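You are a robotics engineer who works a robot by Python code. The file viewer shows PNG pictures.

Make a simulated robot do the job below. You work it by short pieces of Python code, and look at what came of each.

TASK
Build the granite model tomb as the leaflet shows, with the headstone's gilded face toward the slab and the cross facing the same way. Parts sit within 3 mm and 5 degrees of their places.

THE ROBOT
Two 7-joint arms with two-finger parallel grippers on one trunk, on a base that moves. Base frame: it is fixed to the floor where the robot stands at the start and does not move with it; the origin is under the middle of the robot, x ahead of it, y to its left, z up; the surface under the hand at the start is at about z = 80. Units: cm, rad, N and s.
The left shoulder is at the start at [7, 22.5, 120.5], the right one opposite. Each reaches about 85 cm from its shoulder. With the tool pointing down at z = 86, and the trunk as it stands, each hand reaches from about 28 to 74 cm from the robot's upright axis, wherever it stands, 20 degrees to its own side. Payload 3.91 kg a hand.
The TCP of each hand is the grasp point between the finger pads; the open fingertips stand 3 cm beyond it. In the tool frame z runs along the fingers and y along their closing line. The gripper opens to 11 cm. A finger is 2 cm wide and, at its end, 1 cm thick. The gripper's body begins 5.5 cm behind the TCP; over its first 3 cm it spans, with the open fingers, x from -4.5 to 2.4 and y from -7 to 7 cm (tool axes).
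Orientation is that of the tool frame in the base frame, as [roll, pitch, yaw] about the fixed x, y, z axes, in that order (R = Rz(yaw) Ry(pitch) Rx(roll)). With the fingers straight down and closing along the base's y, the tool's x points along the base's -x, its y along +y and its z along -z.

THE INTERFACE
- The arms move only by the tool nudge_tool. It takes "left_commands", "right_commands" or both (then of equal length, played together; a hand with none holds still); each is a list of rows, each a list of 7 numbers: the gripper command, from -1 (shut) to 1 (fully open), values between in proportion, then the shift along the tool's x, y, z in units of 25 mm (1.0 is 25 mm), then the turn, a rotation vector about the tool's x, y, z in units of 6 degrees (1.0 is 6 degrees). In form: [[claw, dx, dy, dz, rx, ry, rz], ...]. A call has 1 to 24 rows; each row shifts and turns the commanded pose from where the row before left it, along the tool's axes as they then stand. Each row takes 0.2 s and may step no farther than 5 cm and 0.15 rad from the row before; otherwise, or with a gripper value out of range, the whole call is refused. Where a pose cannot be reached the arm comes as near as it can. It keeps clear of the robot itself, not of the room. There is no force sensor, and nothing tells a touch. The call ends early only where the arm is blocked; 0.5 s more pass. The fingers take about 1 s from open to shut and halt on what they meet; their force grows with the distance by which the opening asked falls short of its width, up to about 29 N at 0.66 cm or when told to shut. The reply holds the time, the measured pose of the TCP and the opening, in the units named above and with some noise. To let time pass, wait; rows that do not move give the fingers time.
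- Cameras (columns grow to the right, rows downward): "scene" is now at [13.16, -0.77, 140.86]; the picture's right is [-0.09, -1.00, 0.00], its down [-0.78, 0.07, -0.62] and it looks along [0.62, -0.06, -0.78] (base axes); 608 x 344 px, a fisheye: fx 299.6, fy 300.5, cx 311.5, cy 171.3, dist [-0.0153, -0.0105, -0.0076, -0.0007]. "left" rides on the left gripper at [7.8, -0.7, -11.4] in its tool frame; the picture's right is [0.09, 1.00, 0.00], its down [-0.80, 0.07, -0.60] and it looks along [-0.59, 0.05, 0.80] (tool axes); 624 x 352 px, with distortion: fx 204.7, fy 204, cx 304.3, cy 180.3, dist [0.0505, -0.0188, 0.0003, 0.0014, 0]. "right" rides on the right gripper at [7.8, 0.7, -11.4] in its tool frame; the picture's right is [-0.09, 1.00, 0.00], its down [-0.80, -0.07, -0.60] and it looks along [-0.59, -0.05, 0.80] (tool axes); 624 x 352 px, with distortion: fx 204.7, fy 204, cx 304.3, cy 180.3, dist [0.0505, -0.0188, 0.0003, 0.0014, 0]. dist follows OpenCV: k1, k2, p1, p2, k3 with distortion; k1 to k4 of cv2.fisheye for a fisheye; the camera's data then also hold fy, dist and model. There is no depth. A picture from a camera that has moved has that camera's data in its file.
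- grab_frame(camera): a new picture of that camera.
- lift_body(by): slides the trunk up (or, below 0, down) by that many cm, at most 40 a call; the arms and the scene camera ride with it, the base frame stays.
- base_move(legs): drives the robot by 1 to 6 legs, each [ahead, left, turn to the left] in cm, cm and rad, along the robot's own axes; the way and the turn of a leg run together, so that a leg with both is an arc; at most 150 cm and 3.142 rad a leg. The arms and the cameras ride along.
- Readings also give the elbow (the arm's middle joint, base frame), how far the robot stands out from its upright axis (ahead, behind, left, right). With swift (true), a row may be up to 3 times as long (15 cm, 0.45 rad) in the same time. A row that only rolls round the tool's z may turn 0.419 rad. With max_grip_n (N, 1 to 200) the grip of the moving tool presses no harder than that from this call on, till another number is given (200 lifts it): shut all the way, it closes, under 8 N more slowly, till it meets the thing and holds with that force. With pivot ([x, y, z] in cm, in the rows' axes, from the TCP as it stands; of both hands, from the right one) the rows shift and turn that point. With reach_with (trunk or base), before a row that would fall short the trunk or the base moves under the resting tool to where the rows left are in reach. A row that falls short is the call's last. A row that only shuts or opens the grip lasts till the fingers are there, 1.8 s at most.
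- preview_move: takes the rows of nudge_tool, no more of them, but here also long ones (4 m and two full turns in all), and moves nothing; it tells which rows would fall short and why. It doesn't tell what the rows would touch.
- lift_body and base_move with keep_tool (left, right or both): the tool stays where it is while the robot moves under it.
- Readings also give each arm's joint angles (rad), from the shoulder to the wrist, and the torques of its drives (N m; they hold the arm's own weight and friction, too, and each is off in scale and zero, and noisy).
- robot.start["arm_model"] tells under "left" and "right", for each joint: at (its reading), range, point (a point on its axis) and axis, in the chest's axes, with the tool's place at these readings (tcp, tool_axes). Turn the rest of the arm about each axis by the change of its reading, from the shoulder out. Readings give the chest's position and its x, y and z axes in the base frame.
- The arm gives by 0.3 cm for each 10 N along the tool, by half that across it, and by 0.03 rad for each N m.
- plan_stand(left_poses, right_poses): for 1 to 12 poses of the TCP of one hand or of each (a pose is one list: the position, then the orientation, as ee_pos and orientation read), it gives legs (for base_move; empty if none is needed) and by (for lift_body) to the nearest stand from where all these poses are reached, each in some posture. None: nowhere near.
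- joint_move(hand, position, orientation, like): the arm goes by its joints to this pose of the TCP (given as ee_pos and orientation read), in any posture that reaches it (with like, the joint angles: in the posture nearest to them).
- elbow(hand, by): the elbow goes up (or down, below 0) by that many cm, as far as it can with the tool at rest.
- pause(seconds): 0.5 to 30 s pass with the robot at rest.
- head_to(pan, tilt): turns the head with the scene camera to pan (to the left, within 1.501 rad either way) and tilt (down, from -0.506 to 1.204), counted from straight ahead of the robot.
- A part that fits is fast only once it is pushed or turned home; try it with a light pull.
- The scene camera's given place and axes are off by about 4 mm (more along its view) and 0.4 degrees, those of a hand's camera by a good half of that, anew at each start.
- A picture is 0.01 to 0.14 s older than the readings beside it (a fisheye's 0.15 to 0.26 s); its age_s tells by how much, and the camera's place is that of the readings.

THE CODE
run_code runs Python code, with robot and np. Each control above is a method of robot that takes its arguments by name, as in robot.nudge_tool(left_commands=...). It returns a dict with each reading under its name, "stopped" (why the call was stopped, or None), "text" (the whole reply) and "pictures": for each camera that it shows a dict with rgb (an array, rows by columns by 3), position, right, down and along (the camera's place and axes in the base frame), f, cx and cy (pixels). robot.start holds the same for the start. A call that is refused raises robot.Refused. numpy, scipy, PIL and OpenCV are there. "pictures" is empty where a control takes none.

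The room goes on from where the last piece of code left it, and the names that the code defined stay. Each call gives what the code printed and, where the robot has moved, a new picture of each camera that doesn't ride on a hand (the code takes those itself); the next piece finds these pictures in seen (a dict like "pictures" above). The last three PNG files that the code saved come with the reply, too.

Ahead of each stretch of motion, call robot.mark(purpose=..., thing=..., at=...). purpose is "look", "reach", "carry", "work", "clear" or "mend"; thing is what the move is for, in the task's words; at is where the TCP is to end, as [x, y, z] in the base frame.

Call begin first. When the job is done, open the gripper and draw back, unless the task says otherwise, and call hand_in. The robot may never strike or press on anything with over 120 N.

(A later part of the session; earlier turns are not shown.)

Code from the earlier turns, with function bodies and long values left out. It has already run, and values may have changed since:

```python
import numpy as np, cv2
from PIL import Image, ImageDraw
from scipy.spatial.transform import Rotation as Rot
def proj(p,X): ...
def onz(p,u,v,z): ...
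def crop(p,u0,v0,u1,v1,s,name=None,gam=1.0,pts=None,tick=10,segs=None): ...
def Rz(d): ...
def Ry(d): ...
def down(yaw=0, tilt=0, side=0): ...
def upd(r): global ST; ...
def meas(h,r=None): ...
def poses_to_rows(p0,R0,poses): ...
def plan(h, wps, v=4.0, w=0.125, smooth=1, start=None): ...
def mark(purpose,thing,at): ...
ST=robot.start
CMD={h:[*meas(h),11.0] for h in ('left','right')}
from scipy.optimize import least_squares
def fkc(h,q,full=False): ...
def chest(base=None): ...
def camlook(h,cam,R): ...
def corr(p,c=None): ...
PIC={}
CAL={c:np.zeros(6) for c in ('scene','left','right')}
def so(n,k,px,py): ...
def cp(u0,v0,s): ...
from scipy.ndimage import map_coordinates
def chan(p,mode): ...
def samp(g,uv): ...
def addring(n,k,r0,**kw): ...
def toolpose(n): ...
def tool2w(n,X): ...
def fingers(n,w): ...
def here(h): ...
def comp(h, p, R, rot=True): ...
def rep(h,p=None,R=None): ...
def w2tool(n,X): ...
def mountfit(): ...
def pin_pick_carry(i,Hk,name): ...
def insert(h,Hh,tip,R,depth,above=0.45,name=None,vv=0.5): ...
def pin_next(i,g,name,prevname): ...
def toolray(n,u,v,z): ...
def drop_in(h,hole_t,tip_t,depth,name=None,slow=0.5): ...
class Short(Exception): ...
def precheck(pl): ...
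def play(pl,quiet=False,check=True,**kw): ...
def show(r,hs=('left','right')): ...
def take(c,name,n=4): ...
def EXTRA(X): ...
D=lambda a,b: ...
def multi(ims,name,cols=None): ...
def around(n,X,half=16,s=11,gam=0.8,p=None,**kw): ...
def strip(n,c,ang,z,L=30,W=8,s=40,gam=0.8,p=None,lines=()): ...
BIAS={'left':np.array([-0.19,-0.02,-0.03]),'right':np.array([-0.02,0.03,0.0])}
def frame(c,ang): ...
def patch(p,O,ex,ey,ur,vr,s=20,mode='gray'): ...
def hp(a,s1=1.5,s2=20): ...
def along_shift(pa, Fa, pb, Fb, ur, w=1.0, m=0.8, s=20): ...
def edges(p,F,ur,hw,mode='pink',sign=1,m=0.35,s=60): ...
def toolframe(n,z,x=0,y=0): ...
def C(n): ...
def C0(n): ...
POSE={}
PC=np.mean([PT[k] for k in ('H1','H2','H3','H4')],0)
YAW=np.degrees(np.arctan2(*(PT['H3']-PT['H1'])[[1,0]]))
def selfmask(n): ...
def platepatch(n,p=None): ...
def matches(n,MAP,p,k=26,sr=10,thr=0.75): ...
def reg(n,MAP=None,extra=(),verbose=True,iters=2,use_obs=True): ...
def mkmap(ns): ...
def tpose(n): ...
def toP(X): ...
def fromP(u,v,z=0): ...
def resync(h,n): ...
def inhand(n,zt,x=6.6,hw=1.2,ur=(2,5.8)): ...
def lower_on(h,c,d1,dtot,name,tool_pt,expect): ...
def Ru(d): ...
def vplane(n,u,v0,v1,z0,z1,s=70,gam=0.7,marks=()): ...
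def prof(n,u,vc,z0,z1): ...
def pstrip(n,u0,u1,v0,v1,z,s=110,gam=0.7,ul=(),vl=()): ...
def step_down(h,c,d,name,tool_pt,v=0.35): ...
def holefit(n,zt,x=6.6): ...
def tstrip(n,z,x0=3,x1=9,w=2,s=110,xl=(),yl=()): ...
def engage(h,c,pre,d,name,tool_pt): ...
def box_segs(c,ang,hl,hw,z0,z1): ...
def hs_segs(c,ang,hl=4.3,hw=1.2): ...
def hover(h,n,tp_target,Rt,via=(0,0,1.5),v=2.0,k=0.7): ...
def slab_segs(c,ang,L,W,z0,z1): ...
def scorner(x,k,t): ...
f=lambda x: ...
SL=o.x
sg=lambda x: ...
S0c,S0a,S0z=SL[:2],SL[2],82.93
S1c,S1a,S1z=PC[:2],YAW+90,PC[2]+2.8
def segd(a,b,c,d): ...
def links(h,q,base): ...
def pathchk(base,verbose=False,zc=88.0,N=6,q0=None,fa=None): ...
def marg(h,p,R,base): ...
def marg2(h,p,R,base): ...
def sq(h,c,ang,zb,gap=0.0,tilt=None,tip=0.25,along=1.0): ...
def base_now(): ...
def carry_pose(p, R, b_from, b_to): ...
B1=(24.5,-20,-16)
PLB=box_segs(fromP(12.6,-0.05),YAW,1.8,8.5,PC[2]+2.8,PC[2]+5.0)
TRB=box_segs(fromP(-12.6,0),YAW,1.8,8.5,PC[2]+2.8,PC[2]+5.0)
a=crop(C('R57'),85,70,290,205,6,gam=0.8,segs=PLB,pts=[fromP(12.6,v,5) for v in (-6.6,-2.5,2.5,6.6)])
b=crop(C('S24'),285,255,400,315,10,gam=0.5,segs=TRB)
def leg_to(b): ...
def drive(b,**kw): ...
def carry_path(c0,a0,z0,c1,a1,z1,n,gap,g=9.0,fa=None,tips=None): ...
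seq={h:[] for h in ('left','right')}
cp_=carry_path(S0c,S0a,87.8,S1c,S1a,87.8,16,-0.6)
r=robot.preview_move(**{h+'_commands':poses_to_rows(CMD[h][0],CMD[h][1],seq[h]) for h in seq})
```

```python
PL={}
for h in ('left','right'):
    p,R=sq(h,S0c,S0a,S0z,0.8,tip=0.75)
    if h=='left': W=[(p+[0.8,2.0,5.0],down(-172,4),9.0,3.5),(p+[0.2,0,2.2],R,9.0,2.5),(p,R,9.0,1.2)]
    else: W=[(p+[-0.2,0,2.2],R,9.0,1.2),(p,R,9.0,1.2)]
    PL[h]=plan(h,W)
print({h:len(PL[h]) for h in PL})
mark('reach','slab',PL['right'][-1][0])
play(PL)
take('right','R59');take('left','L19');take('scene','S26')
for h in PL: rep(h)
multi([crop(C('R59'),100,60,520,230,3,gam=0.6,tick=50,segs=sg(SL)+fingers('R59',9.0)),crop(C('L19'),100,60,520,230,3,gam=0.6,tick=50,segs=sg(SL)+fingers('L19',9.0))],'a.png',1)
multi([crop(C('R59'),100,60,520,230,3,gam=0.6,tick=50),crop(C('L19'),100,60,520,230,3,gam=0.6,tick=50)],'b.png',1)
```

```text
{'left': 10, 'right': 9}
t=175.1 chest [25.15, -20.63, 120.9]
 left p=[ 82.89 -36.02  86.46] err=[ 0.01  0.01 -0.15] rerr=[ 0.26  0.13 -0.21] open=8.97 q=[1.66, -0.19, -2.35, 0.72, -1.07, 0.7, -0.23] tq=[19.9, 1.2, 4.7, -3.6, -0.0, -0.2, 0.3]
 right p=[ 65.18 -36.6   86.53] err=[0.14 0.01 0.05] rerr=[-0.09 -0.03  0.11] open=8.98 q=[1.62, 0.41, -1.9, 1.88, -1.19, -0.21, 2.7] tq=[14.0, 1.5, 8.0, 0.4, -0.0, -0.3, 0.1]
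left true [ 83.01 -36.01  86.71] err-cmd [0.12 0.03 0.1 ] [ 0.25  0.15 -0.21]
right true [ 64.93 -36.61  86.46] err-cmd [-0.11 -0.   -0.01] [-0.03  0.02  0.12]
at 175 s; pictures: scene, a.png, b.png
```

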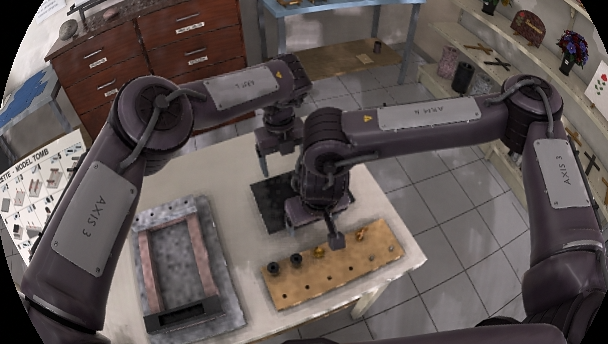

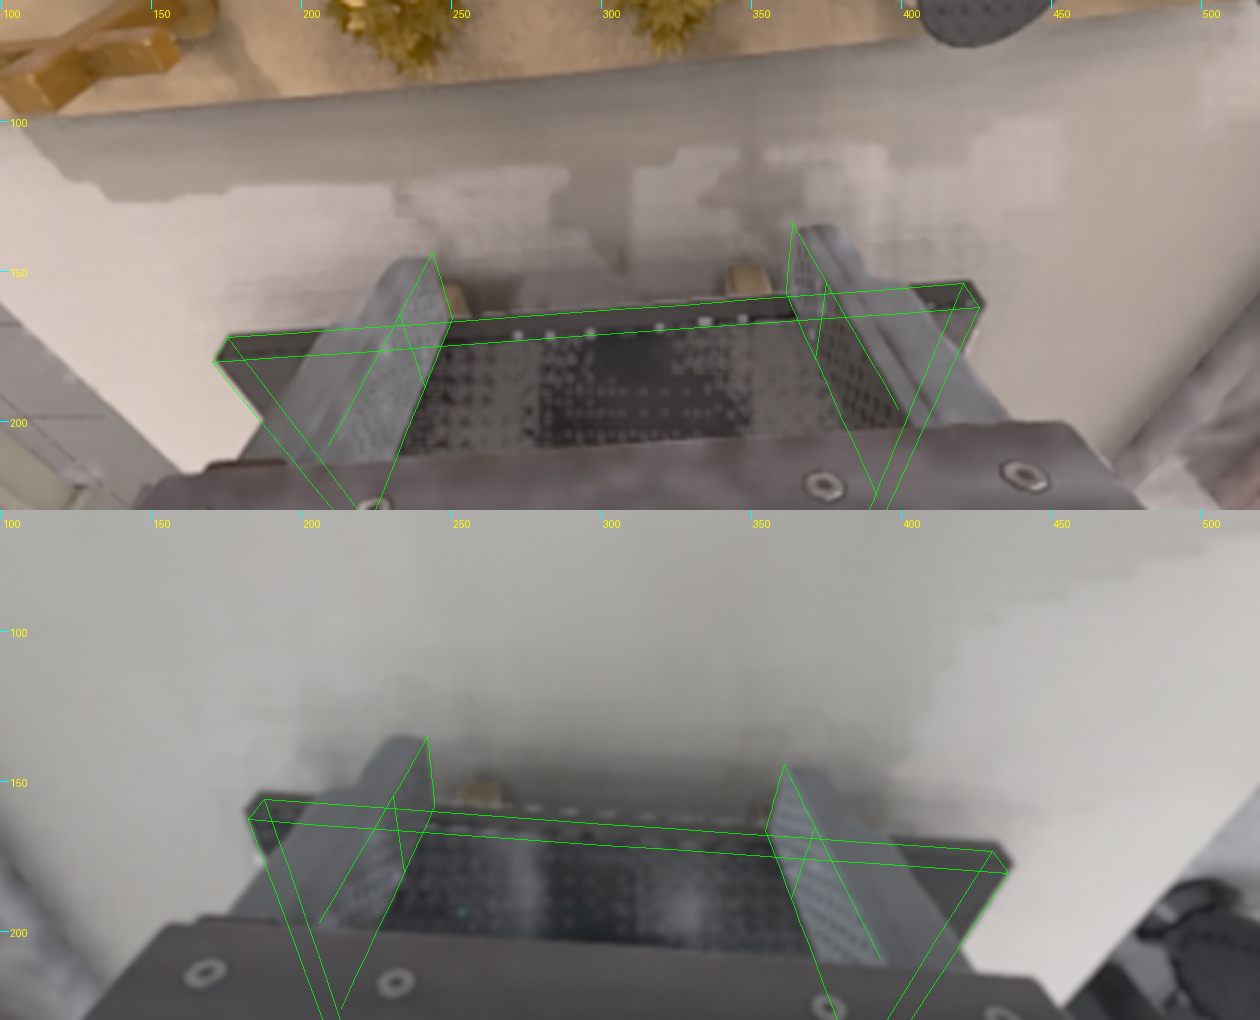

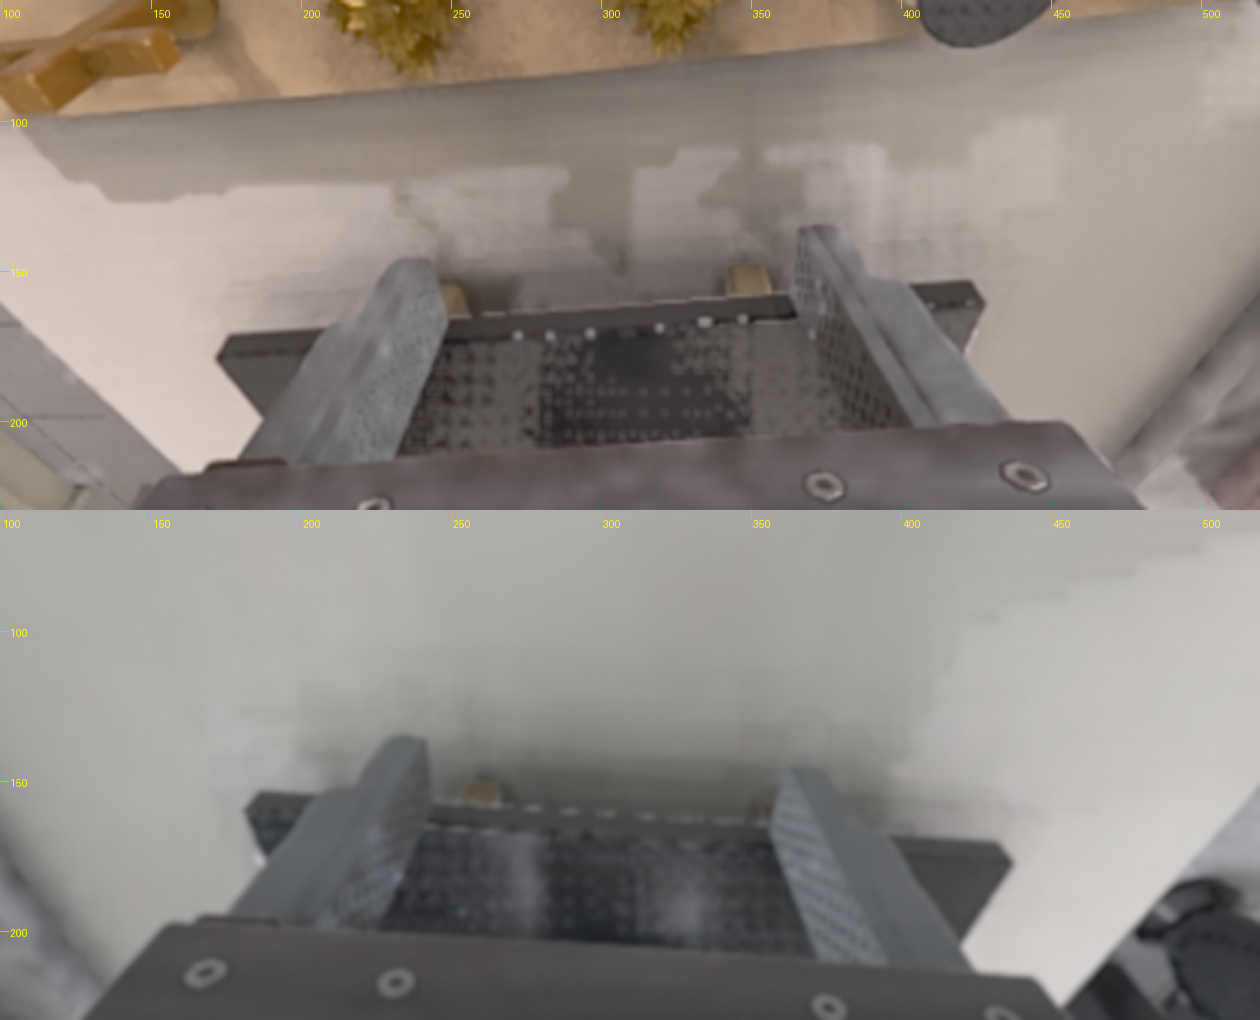

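```python
multi([crop(C('R59'),162,160,198,196,18,gam=0.6,tick=5),crop(C('R59'),400,144,436,180,18,gam=0.6,tick=5),crop(C('L19'),172,146,208,182,18,gam=0.6,tick=5),crop(C('L19'),410,160,446,196,18,gam=0.6,tick=5)],'a.png',2)
```

```text
at 175 s; pictures: a.png
```

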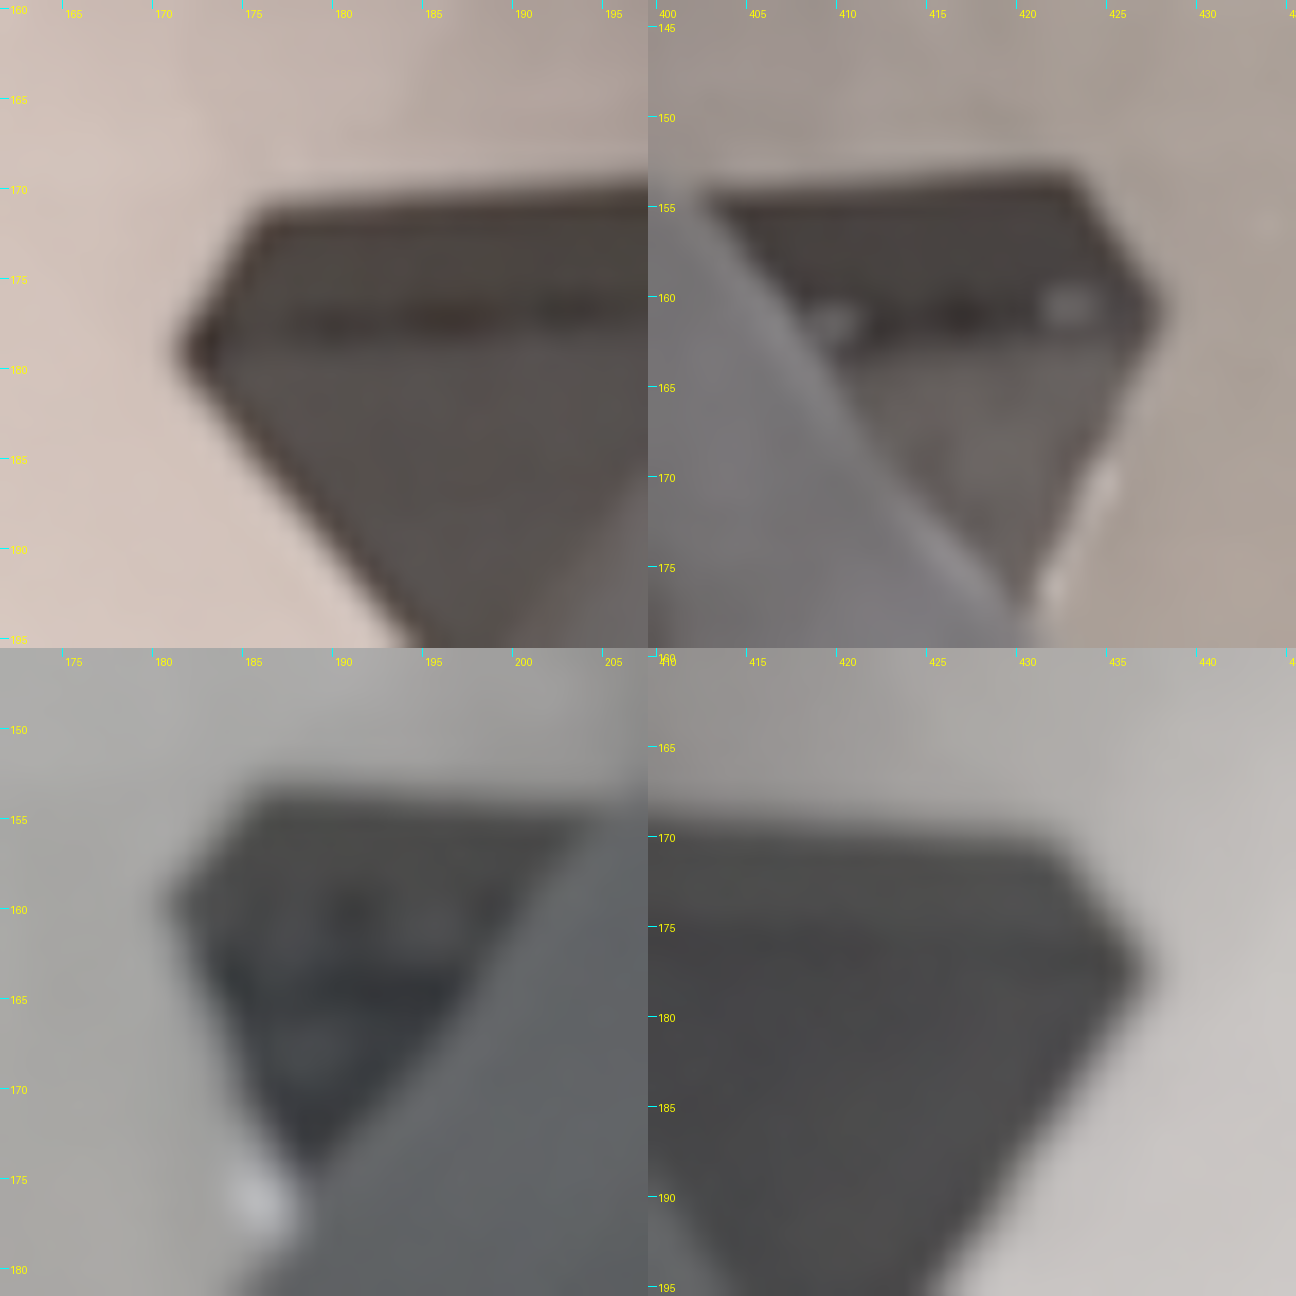

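```python
src='''
def box_corners(c,ang,hl,hw,z0,z1,Rt=None):
    O,ex,ey=frame([c[0],c[1],0],ang);P_=np.array([O+a*hl*ex+b*hw*ey+[0,0,z] for z in (z0,z1) for a,b in ((1,1),(1,-1),(-1,-1),(-1,1))])
    if Rt is not None: m=P_.mean(0);P_=(P_-m)@Rt.T+m
    return P_
FACES=[(0,3,2,1),(4,5,6,7),(0,1,5,4),(1,2,6,5),(2,3,7,6),(3,0,4,7)]
def sil_edges(P_,cam):
    m=P_.mean(0);vis=[(P_[list(f)].mean(0)-m)@(cam-P_[list(f)].mean(0))>0 for f in FACES];E={}
    for f,v in zip(FACES,vis):
        for i in range(4): E.setdefault(tuple(sorted((f[i],f[(i+1)%4]))),[]).append(v)
    return [e for e,v in E.items() if sum(v)==1]
def edge_obs(n,P_,p=None,sign=1,sr=4,thr=25,step=3,mask=True,mode='gray',only=None,gam=1.0):
    # sign=1: the box is darker than what lies behind it
    p=p or C(n);g=chan(p,mode);g=g if gam==1 else 128*(g.clip(1)/128)**gam
    M=cv2.erode(selfmask(n),np.ones((5,5),np.uint8)) if mask else np.ones(g.shape,np.uint8);out=[];cu=proj(p,P_.mean(0))
    for a,b in (only or sil_edges(P_,p['position'])):
        A,B=P_[a],P_[b];L=np.linalg.norm(B-A)*p['f']/np.linalg.norm((A+B)/2-p['position']);k=max(int(L/step),2)
        for s in (np.arange(k)+.5)/k:
            if min(s,1-s)*L<2: continue
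            X=A+(B-A)*s;uv=proj(p,X);t=proj(p,X+(B-A)*1e-3)-uv
            if not(6<uv[0]<g.shape[1]-6 and 6<uv[1]<g.shape[0]-6) or not M[int(uv[1]),int(uv[0])] or not np.linalg.norm(t): continue
            t/=np.linalg.norm(t);nn=np.array([-t[1],t[0]])
            if nn@(proj(p,X+(P_.mean(0)-X)*0.02)-uv)>0: nn=-nn
            o=np.arange(-sr-2,sr+2.01,0.25);pr=np.mean([map_coordinates(g,(uv+j*t+o[:,None]*nn)[:,::-1].T,order=1,mode='nearest') for j in (-1,0,1)],0)
            d=sign*np.gradient(pr);i=8+d[8:-8].argmax()
            if sign*(pr[i+8]-pr[i-8])<thr or i in(8,len(o)-9): continue
            w=np.clip(d[i-6:i+7]-0.4*d[i],0,None);out.append((a,b,s,uv+nn*(w@o[i-6:i+7])/w.sum(),nn))
    return out
def edge_res(p,P_,ob):
    if not ob: return np.zeros(0)
    a,b,s,uv,nn=[np.array(x) for x in zip(*ob)];X=P_[a]+(P_[b]-P_[a])*s[:,None]
    return ((proj(p,X)-uv)*nn).sum(1)
'''
open('lib9.py','w').write(src);exec(src)
SB=lambda x:box_corners(x[:2],x[2],x[4]/2,x[3]/2,x[5],x[6])
ns=['R1','R3','R13','R16','R17','R26','R27','R29','R43','R58','R59','L18','L19','R24','R25','R42']
x=SL.copy();E_=np.zeros((len(ns),6));sd=np.r_[[0.002]*3,[0.08]*3]
cam_=lambda n,e:corr(PIC[n],CAL[PIC[n]['cam']]+POSE.get(n,0)+e)
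for it in range(3):
    ob={n:edge_obs(n,SB(x),cam_(n,E_[i]),thr=35) for i,n in enumerate(ns)}
    def f(y):
        P_=SB(y[:7]);E=y[7:].reshape(-1,6)
        return np.r_[np.concatenate([edge_res(cam_(n,E[i]),P_,ob[n])/0.6 for i,n in enumerate(ns)]),(E/sd).ravel()]
    o=least_squares(f,np.r_[x,E_.ravel()],loss='cauchy',f_scale=1.5,x_scale='jac',max_nfev=25);x=o.x[:7];E_=o.x[7:].reshape(-1,6);print(x.round(3))
print(np.sqrt(np.diag(np.linalg.inv(o.jac.T@o.jac)))[:7].round(3))
for i,n in enumerate(ns):
    r_=edge_res(cam_(n,E_[i]),SB(x),ob[n]);print(n,len(r_),np.median(abs(r_)).round(2) if len(r_) else '',np.degrees(E_[i,:3]).round(2),E_[i,3:].round(2))
SL2=x.copy();SLE=dict(zip(ns,E_))
```

```text
[ 74.21  -37.322   1.968  21.169  13.747  82.81   83.859]
[ 74.21  -37.305   1.961  21.224  13.723  82.804  83.867]
[ 74.216 -37.306   1.97   21.216  13.722  82.803  83.871]
[0.045 0.036 0.064 0.051 0.04  0.053 0.052]
R1 74 0.1 [ 0.02  0.05 -0.07] [ 0.06  0.   -0.16]
R3 40 0.08 [-0.01  0.04  0.07] [-0.01  0.01  0.03]
R13 49 0.08 [ 0.1  -0.02  0.03] [-0.03 -0.05 -0.01]
R16 59 0.06 [0.04 0.02 0.02] [-0.03 -0.    0.04]
R17 56 0.07 [-0.04 -0.04  0.  ] [0.06 0.02 0.01]
R26 31 0.3 [-0.01 -0.02 -0.03] [-0.03  0.01  0.02]
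R27 7 0.08 [ 0.02 -0.01 -0.04] [-0.03 -0.1   0.  ]
R29 37 0.08 [ 0.02 -0.03 -0.06] [-0.06 -0.12  0.02]
R43 75 0.28 [-0.07 -0.13 -0.1 ] [-0.3  -0.01 -0.28]
R58 59 0.14 [ 0.03  0.01 -0.  ] [-0.04  0.15  0.03]
R59 8 0.13 [-0.04 -0.01 -0.06] [-0.01  0.1  -0.01]
L18 68 0.08 [-0.07 -0.09  0.04] [-0.04  0.12  0.08]
L19 10 0.03 [-0.04 -0.04  0.02] [-0.05  0.15  0.03]
R24 0  [0. 0. 0.] [0. 0. 0.]
R25 0  [0. 0. 0.] [0. 0. 0.]
R42 0  [0. 0. 0.] [0. 0. 0.]
at 175 s; pictures: none, as the robot has not moved
```

```python
for n in ('R58','R59','L18','L19'): POSE[n]=POSE.get(n,0)+SLE[n]
SL=SL2;HW=SL[4]/2;S0c,S0a,S0z=SL[:2],SL[2],SL[5]
def inslab(X,x=None):
    x=SL if x is None else x;O,ex,ey=frame([x[0],x[1],x[5]],x[2]);d=np.array(X)-O;return np.array([d@ex,d@ey,d[2]]).round(2)
for h,n in (('right','R59'),('left','L19')):
    t,R=tpose(n);t0,R0=toolpose(n)
    print(h,t.round(2),t0.round(2),meas(h)[0],CMD[h][0].round(2),[inslab(t+R@[-0.9,y,3]) for y in (-4.8,4.8)])
multi([crop(C('R59'),160,120,440,215,5,gam=0.6,tick=50,segs=sg(SL)),crop(C('L19'),160,120,440,215,5,gam=0.6,tick=50,segs=sg(SL))],'a.png',1)
```

```text
right [ 65.   -36.63  86.55] [ 64.93 -36.61  86.46] [ 65.18 -36.6   86.53] [ 65.04 -36.61  86.48] [array([-7.78, -3.81,  0.96]), array([-7.78,  5.79,  0.94])]
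left [ 82.86 -35.97  86.8 ] [ 83.01 -36.01  86.71] [ 82.89 -36.02  86.46] [ 82.88 -36.03  86.61] [array([7.6 , 5.86, 1.09]), array([ 7.54, -3.74,  1.05])]
at 175 s; pictures: a.png
```

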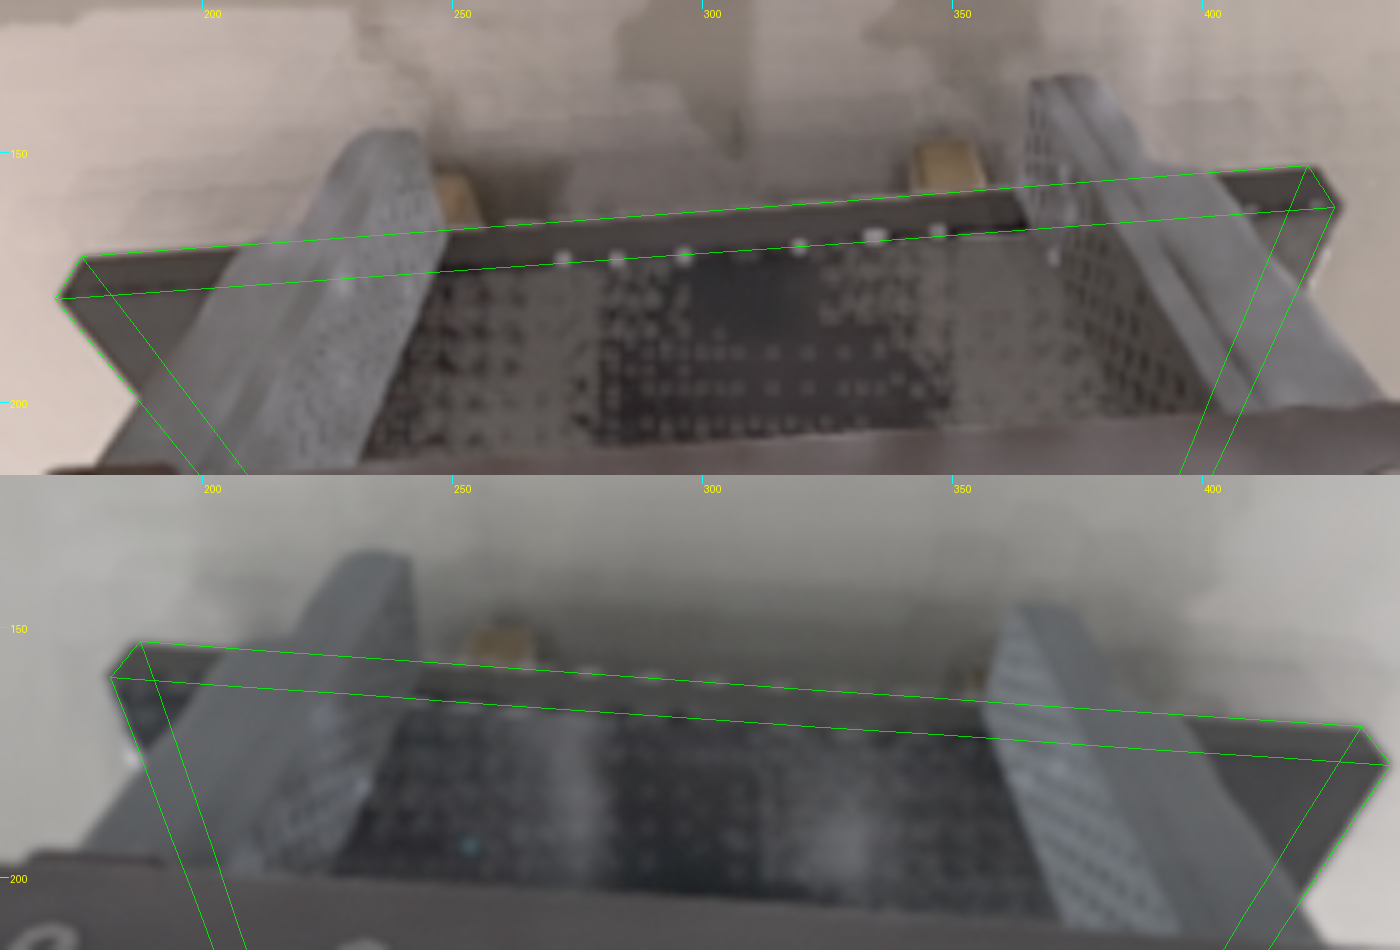

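```python
def wrench(h,tq0):
    q=np.array(ST[h+'_joint angles']);p,R,P,A=fkc(h,q,True);c,Cc=chest();tip=p+R[:,2]*2.7
    J=np.cross(A,tip-P)/100;d=np.array(ST[h+'_joint torques'])-tq0;W=np.array([1,1,1,1,3,3,3.])
    return (Cc@np.linalg.lstsq(J*W[:,None],d*W,rcond=None)[0]).round(1)
TQ0={h:np.array(ST[h+'_joint torques']) for h in CMD}
ERR={}
for h,n in (('right','R59'),('left','L19')):
    t,R=tpose(n);ERR[h]=(0.75*t+0.25*meas(h)[0]-CMD[h][0],R@CMD[h][1].T)
TIP={'left':0.15,'right':0.2}
def sqc(h,c,a,z,gap):
    p,R=sq(h,c,a,z,gap,tip=TIP[h]);return p-ERR[h][0],ERR[h][1].T@R
PL={h:plan(h,[(*sqc(h,S0c,S0a,S0z,0.45),9.0,0.6),(*sqc(h,S0c,S0a,S0z,-0.55),9.0,0.3)],smooth=0.6) for h in CMD}
print({h:len(PL[h]) for h in PL})
mark('reach','slab',PL['right'][-1][0])
play(PL)
take('right','R60');take('left','L20')
for h in PL: rep(h);print(wrench(h,TQ0[h]))
multi([crop(C('R60'),160,120,450,215,5,gam=0.6,tick=50,segs=sg(SL)),crop(C('L20'),160,120,450,215,5,gam=0.6,tick=50,segs=sg(SL))],'a.png',1)
```

```text
{'left': 6, 'right': 6}
t=176.7 chest [25.19, -20.62, 120.93]
 left p=[ 82.4  -35.87  85.93] err=[0.79 0.23 0.15] rerr=[-0.06 -1.41 -0.03] open=8.97 q=[1.64, -0.13, -2.21, 0.77, -1.13, 0.54, -0.26] tq=[14.6, -4.0, 8.5, 2.8, -0.8, 3.0, 0.5]
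 right p=[ 65.77 -36.64  85.44] err=[-0.69 -0.08 -0.29] rerr=[-0.56  1.37  0.38] open=8.98 q=[1.6, 0.39, -1.9, 1.82, -1.19, -0.19, 2.66] tq=[19.4, 2.7, 12.4, -4.9, 2.1, -3.1, 0.2]
left true [ 82.47 -35.86  86.07] err-cmd [0.86 0.25 0.29] [-0.02 -1.3  -0.03]
[-15.3  -1.4   0.1]
right true [ 65.61 -36.54  85.54] err-cmd [-0.85  0.02 -0.19] [-0.47  1.35  0.41]
[15.4  0.9  0.4]
at 177 s; pictures: scene, a.png
```

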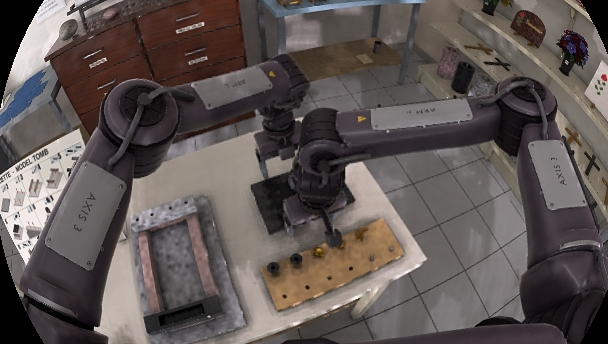

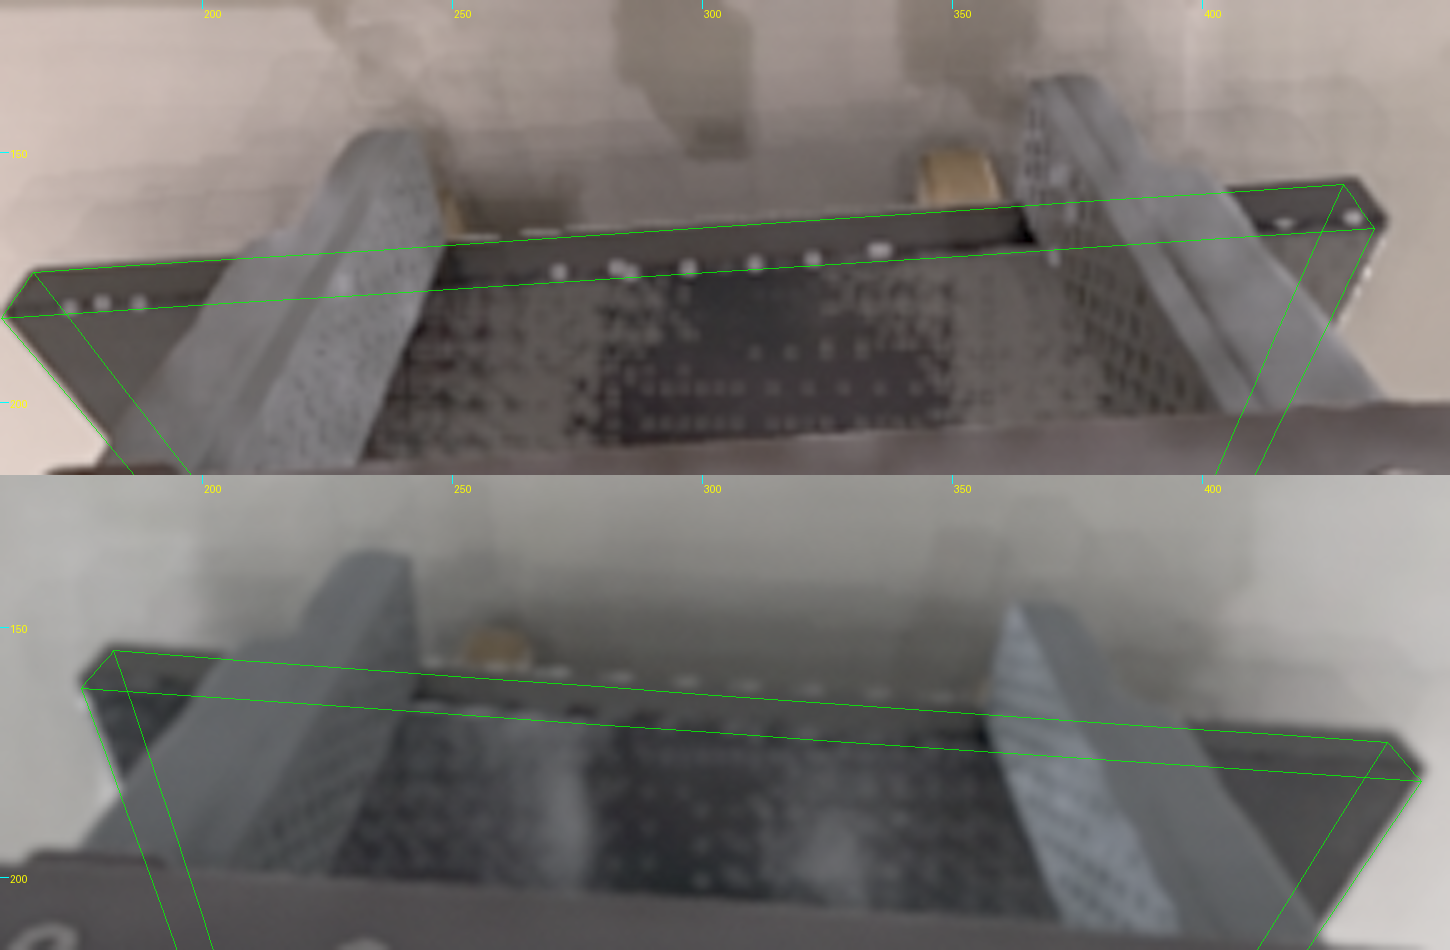

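```python
src='''
def fingermask(n,grow=0.12):
    p=PIC[n];H,W=p['rgb'].shape[:2];m=np.ones((H,W),np.uint8);q=C0(n);w=p.get('open',11.0)
    for s in (-1,1):
        for prof in (((0,3),(0.9,3),(1.0,1.0),(0,-6)),((0,1.3),(1.45,1.1),(2.3,-4),(0,-4))):
            P_=[[x,s*(w/2+y),z] for x in (-1.0,1.0) for y,z in prof]
            cv2.fillConvexPoly(m,cv2.convexHull(proj(q,tool2w(n,P_)).round().astype(np.int32)),0)
    poly=np.array([[138,213],[458,197],[502,245],[585,352],[50,352],[112,262]]) if p['cam']=='right' else np.array([[150,194],[450,213],[490,262],[550,352],[35,352],[112,238]])
    cv2.fillPoly(m,[poly.astype(np.int32)],0);m[:3]=0;m[:,:3]=0;m[:,-3:]=0
    return m
'''
open('lib9.py','a').write(src);exec(src)
_selfmask0=selfmask
def slabP(y):
    # y: cx,cy,zbottom,ang,roll about the squeeze axis (deg), pitch about the long axis (deg)
    O,ex,ey=frame([0,0,0],y[3]);Rt=Rot.from_rotvec(ex*y[4]+ey*y[5],degrees=True).as_matrix()
    return box_corners(y[:2],y[3],SL[4]/2,SL[3]/2,y[2],y[2]+SL[6]-SL[5],Rt)
def slabfit(n,y0,thr=22,show=True,sd=(1,1,1,0.5,0.5,0.15)):
    global selfmask
    selfmask=fingermask;y=np.array(y0,float);p=C(n)
    try:
        for it,sr in enumerate((5,3,2)):
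            ob=edge_obs(n,slabP(y),p,thr=thr,step=1.5,sr=sr)
            o=least_squares(lambda y:np.r_[edge_res(p,slabP(y),ob)/0.4,(y-y0)/np.array(sd)],y,loss='cauchy',f_scale=1.5);y=o.x
    finally: selfmask=_selfmask0
    t,R=tpose(n);P_=slabP(y);m=P_[:4].mean(0);ex=P_[0]-P_[3];ey=P_[0]-P_[1];ex/=np.linalg.norm(ex);ey/=np.linalg.norm(ey);B=np.stack([ex,ey,np.cross(ex,ey)],1)
    print(n,len(ob),y.round(2),'med %.2f'%np.median(abs(edge_res(p,P_,ob))),'tips',[((t+R@[-0.9,yy,3]-m)@B).round(2).tolist() for yy in (-4.8,4.8)])
    return y,ob
def psegs(P_): return [(P_[a],P_[b]) for a,b in ((0,1),(1,2),(2,3),(3,0),(4,5),(5,6),(6,7),(7,4),(0,4),(1,5),(2,6),(3,7))]
def showfit(n,P_,ob,box=(150,120,460,215),s=4.5,gam=0.6):
    im=crop(C(n),*box,s,gam=gam,tick=50,segs=psegs(P_) if P_ is not None else None);D=ImageDraw.Draw(im)
    for o in ob: x,y=(o[3]-box[:2]+.5)*s-.5;D.ellipse([x-1,y-1,x+1,y+1],fill=(255,0,0))
    return im
y0=np.r_[SL[:2],SL[5],SL[2],0,0];ims=[]
for n in ('R59','L19','R60','L20'):
    y,ob=slabfit(n,y0)
    if n in('R60','L20'): ims.append(showfit(n,slabP(y),ob))
multi(ims,'a.png',1)
```

```text
R59 73 [ 74.15 -37.22  82.9    1.97   0.09   0.  ] med 0.17 tips [[-7.71, -3.9, 0.87], [-7.72, 5.7, 0.84]]
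L19 52 [ 7.427e+01 -3.725e+01  8.288e+01  1.970e+00  4.000e-02  0.000e+00] med 0.09 tips [[7.55, 5.81, 1.01], [7.48, -3.79, 0.97]]
R60 109 [ 7.404e+01 -3.720e+01  8.288e+01  1.990e+00 -1.000e-02  1.000e-02] med 0.14 tips [[-7.04, -3.86, -0.14], [-7.08, 5.74, -0.2]]
L20 60 [ 7.442e+01 -3.732e+01  8.278e+01  2.080e+00  1.200e-01 -1.000e-02] med 0.10 tips [[7.06, 5.95, 0.29], [7.08, -3.65, 0.37]]
at 177 s; pictures: a.png
```

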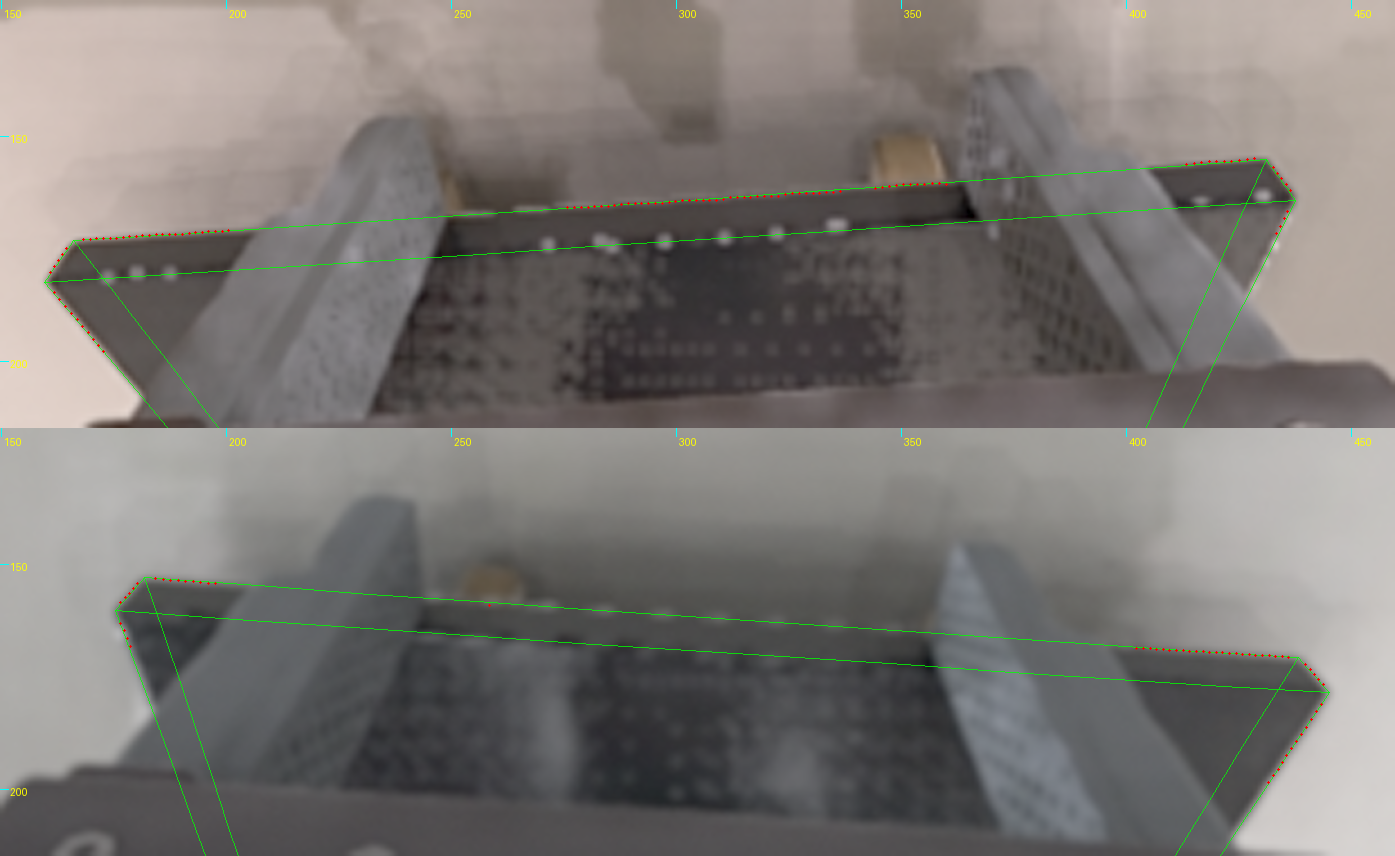

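```python
print('batten foot',inslab(onz(C('R60'),350,149.5,80.04)),inslab(onz(C('L20'),259,150,80.04)))
ex0=Rz(S0a)@[1,0,0]
def tipturn(p,R,d):
    # more inward tilt about the fingertips
    tip=p+R@[-1.1,0,3];R2=R@Ry(-d);return tip-R2@[-1.1,0,3],R2
print((down(0,4)@Ry(-1)-down(0,5)).round(4).max())
PL={}
for h,s,dz,dt in (('right',1,0.25,0.0),('left',-1,-0.1,1.0)):
    p,R=tipturn(CMD[h][0],CMD[h][1],dt);p=p+s*ex0*0.5
    PL[h]=plan(h,[(p+[0,0,dz*0.6],R,9.0,0.25),(p+[0,0,dz+1.2],R,9.0,0.45)],smooth=0.4)
print({h:len(PL[h]) for h in PL})
mark('carry','slab',sq('right',S1c,S1a,S1z)[0])
play(PL)
take('right','R61');take('left','L21')
for h in PL: rep(h);print(wrench(h,TQ0[h]))
ims=[]
for n,n0 in (('R61','R60'),('L21','L20')):
    dz=toolpose(n)[0]-toolpose(n0)[0];y,ob=slabfit(n,np.r_[[74.04,-37.2,82.88] if n[0]=='R' else [74.42,-37.32,82.78],2,0,0]+np.r_[0,0,dz[2],0,0,0]);ims.append(showfit(n,slabP(y),ob))
multi(ims,'a.png',1)
```

```text
batten foot [-6.    5.15 -2.76] [ 6.18  5.06 -2.76]
0.0
{'right': 6, 'left': 6}
t=178.3 chest [25.23, -20.57, 120.3]
 right p=[ 67.13 -36.55  87.33] err=[ 0.17 -0.01  0.15] rerr=[ 0.11  0.25 -0.03] open=8.98 q=[1.66, 0.39, -1.9, 1.82, -1.19, -0.15, 2.68] tq=[14.7, 1.4, 7.9, -0.2, 0.0, -0.3, 0.2]
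 left p=[ 81.26 -36.16  86.98] err=[ 0.1  -0.04  0.12] rerr=[ 0.02 -0.46 -0.14] open=8.96 q=[1.67, -0.13, -2.19, 0.8, -1.17, 0.57, -0.26] tq=[17.0, 0.5, 4.5, -2.4, -0.1, 0.1, 0.4]
right true [ 67.09 -36.5   87.11] err-cmd [ 0.13  0.04 -0.08] [ 0.18  0.25 -0.06]
[ 0.5 -0.2  0.5]
left true [ 81.36 -36.13  87.09] err-cmd [ 0.2  -0.01  0.24] [ 0.08 -0.43 -0.22]
[-1.8 -0.1 -4.3]
R61 24 [ 74.18 -37.19  84.56   2.18  -0.14   0.  ] med 0.30 tips [[-5.7, -3.83, -0.29], [-5.63, 5.77, -0.22]]
L21 2 [ 73.65 -37.37  83.81   2.    -0.     0.  ] med 0.00 tips [[6.62, 5.76, 0.35], [6.62, -3.84, 0.38]]
at 178 s; pictures: scene, a.png
```

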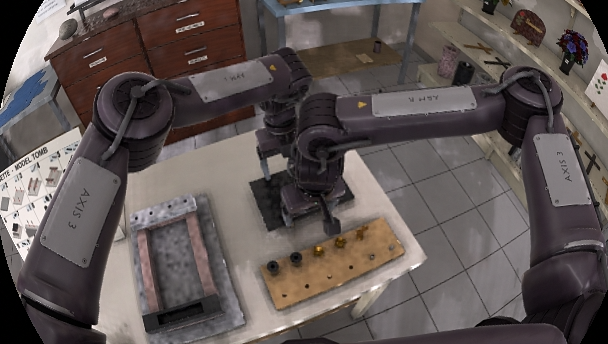

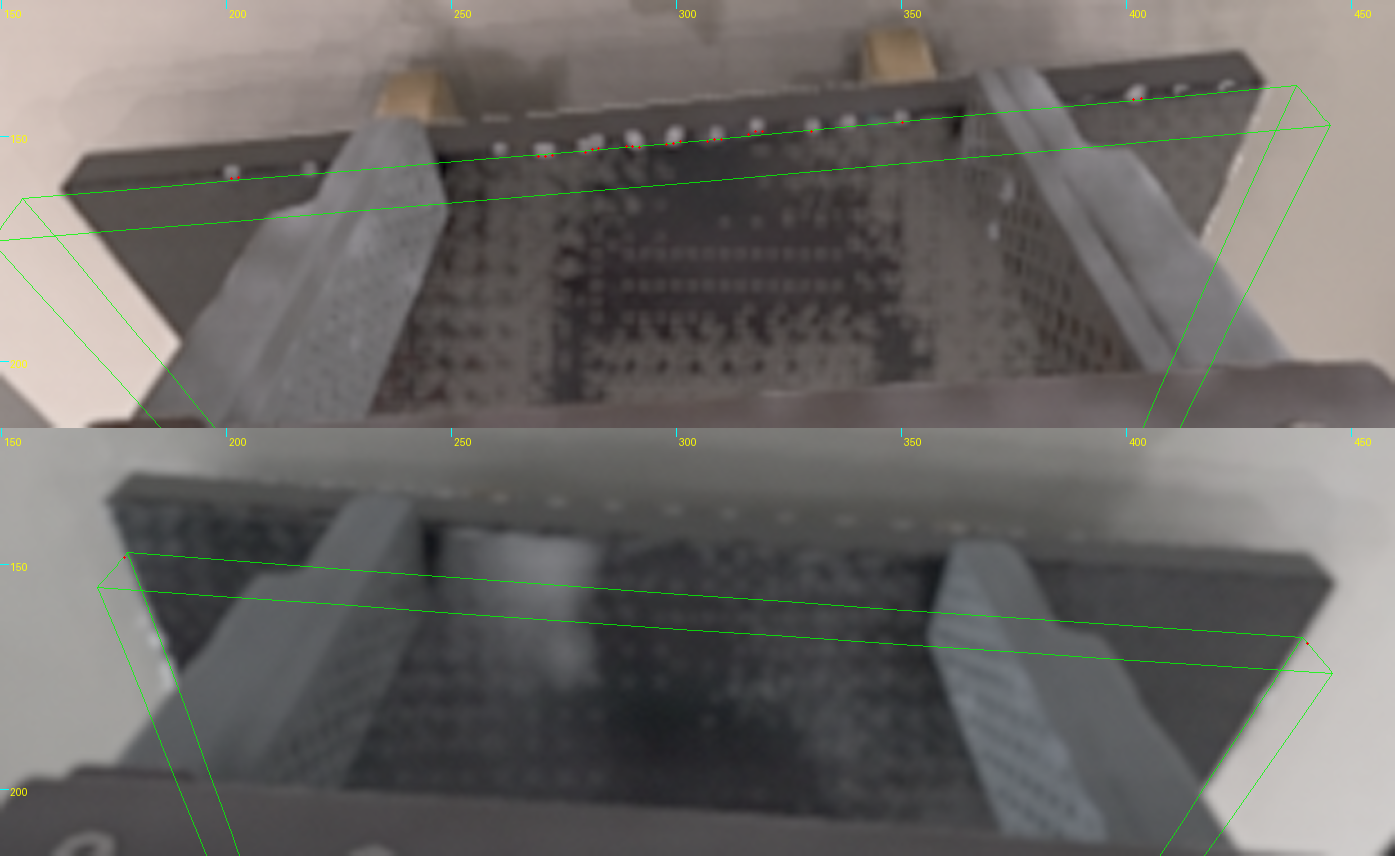

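```python
def slab_init(n,pix,keys,y0):
    p=C(n);y0=np.array(y0,float)
    return least_squares(lambda y:np.r_[(proj(p,slabP(y)[keys])-pix).ravel(),(y-y0)/[2,2,2,3,1,0.3]],y0).x
g=cp(150,120,4.5)
yR=slab_init('R61',[g(84,155),g(61,189),g(1244,50),g(1268,83)],[2,6,3,7],y0);yL=slab_init('L21',[g(130,473-428),g(105,499-428),g(1310,553-428),g(1336,583-428)],[0,4,1,5],y0)
ims=[]
for n,yy in (('R61',yR),('L21',yL)):
    y,ob=slabfit(n,yy);ims.append(showfit(n,slabP(y),ob))
multi(ims,'a.png',1)
take('scene','S27');crop(C('S27'),230,100,400,260,7,'b.png',gam=0.6,segs=sg(SL))
```

```text
R61 141 [ 7.464e+01 -3.718e+01  8.278e+01  2.170e+00 -0.000e+00  1.000e-02] med 0.10 tips [[-6.16, -3.83, 1.5], [-6.09, 5.77, 1.55]]
L21 93 [ 7.477e+01 -3.735e+01  8.276e+01  2.580e+00 -1.700e-01 -6.000e-02] med 0.08 tips [[5.57, 5.72, 1.41], [5.47, -3.88, 1.42]]
at 178 s; pictures: a.png, b.png
```

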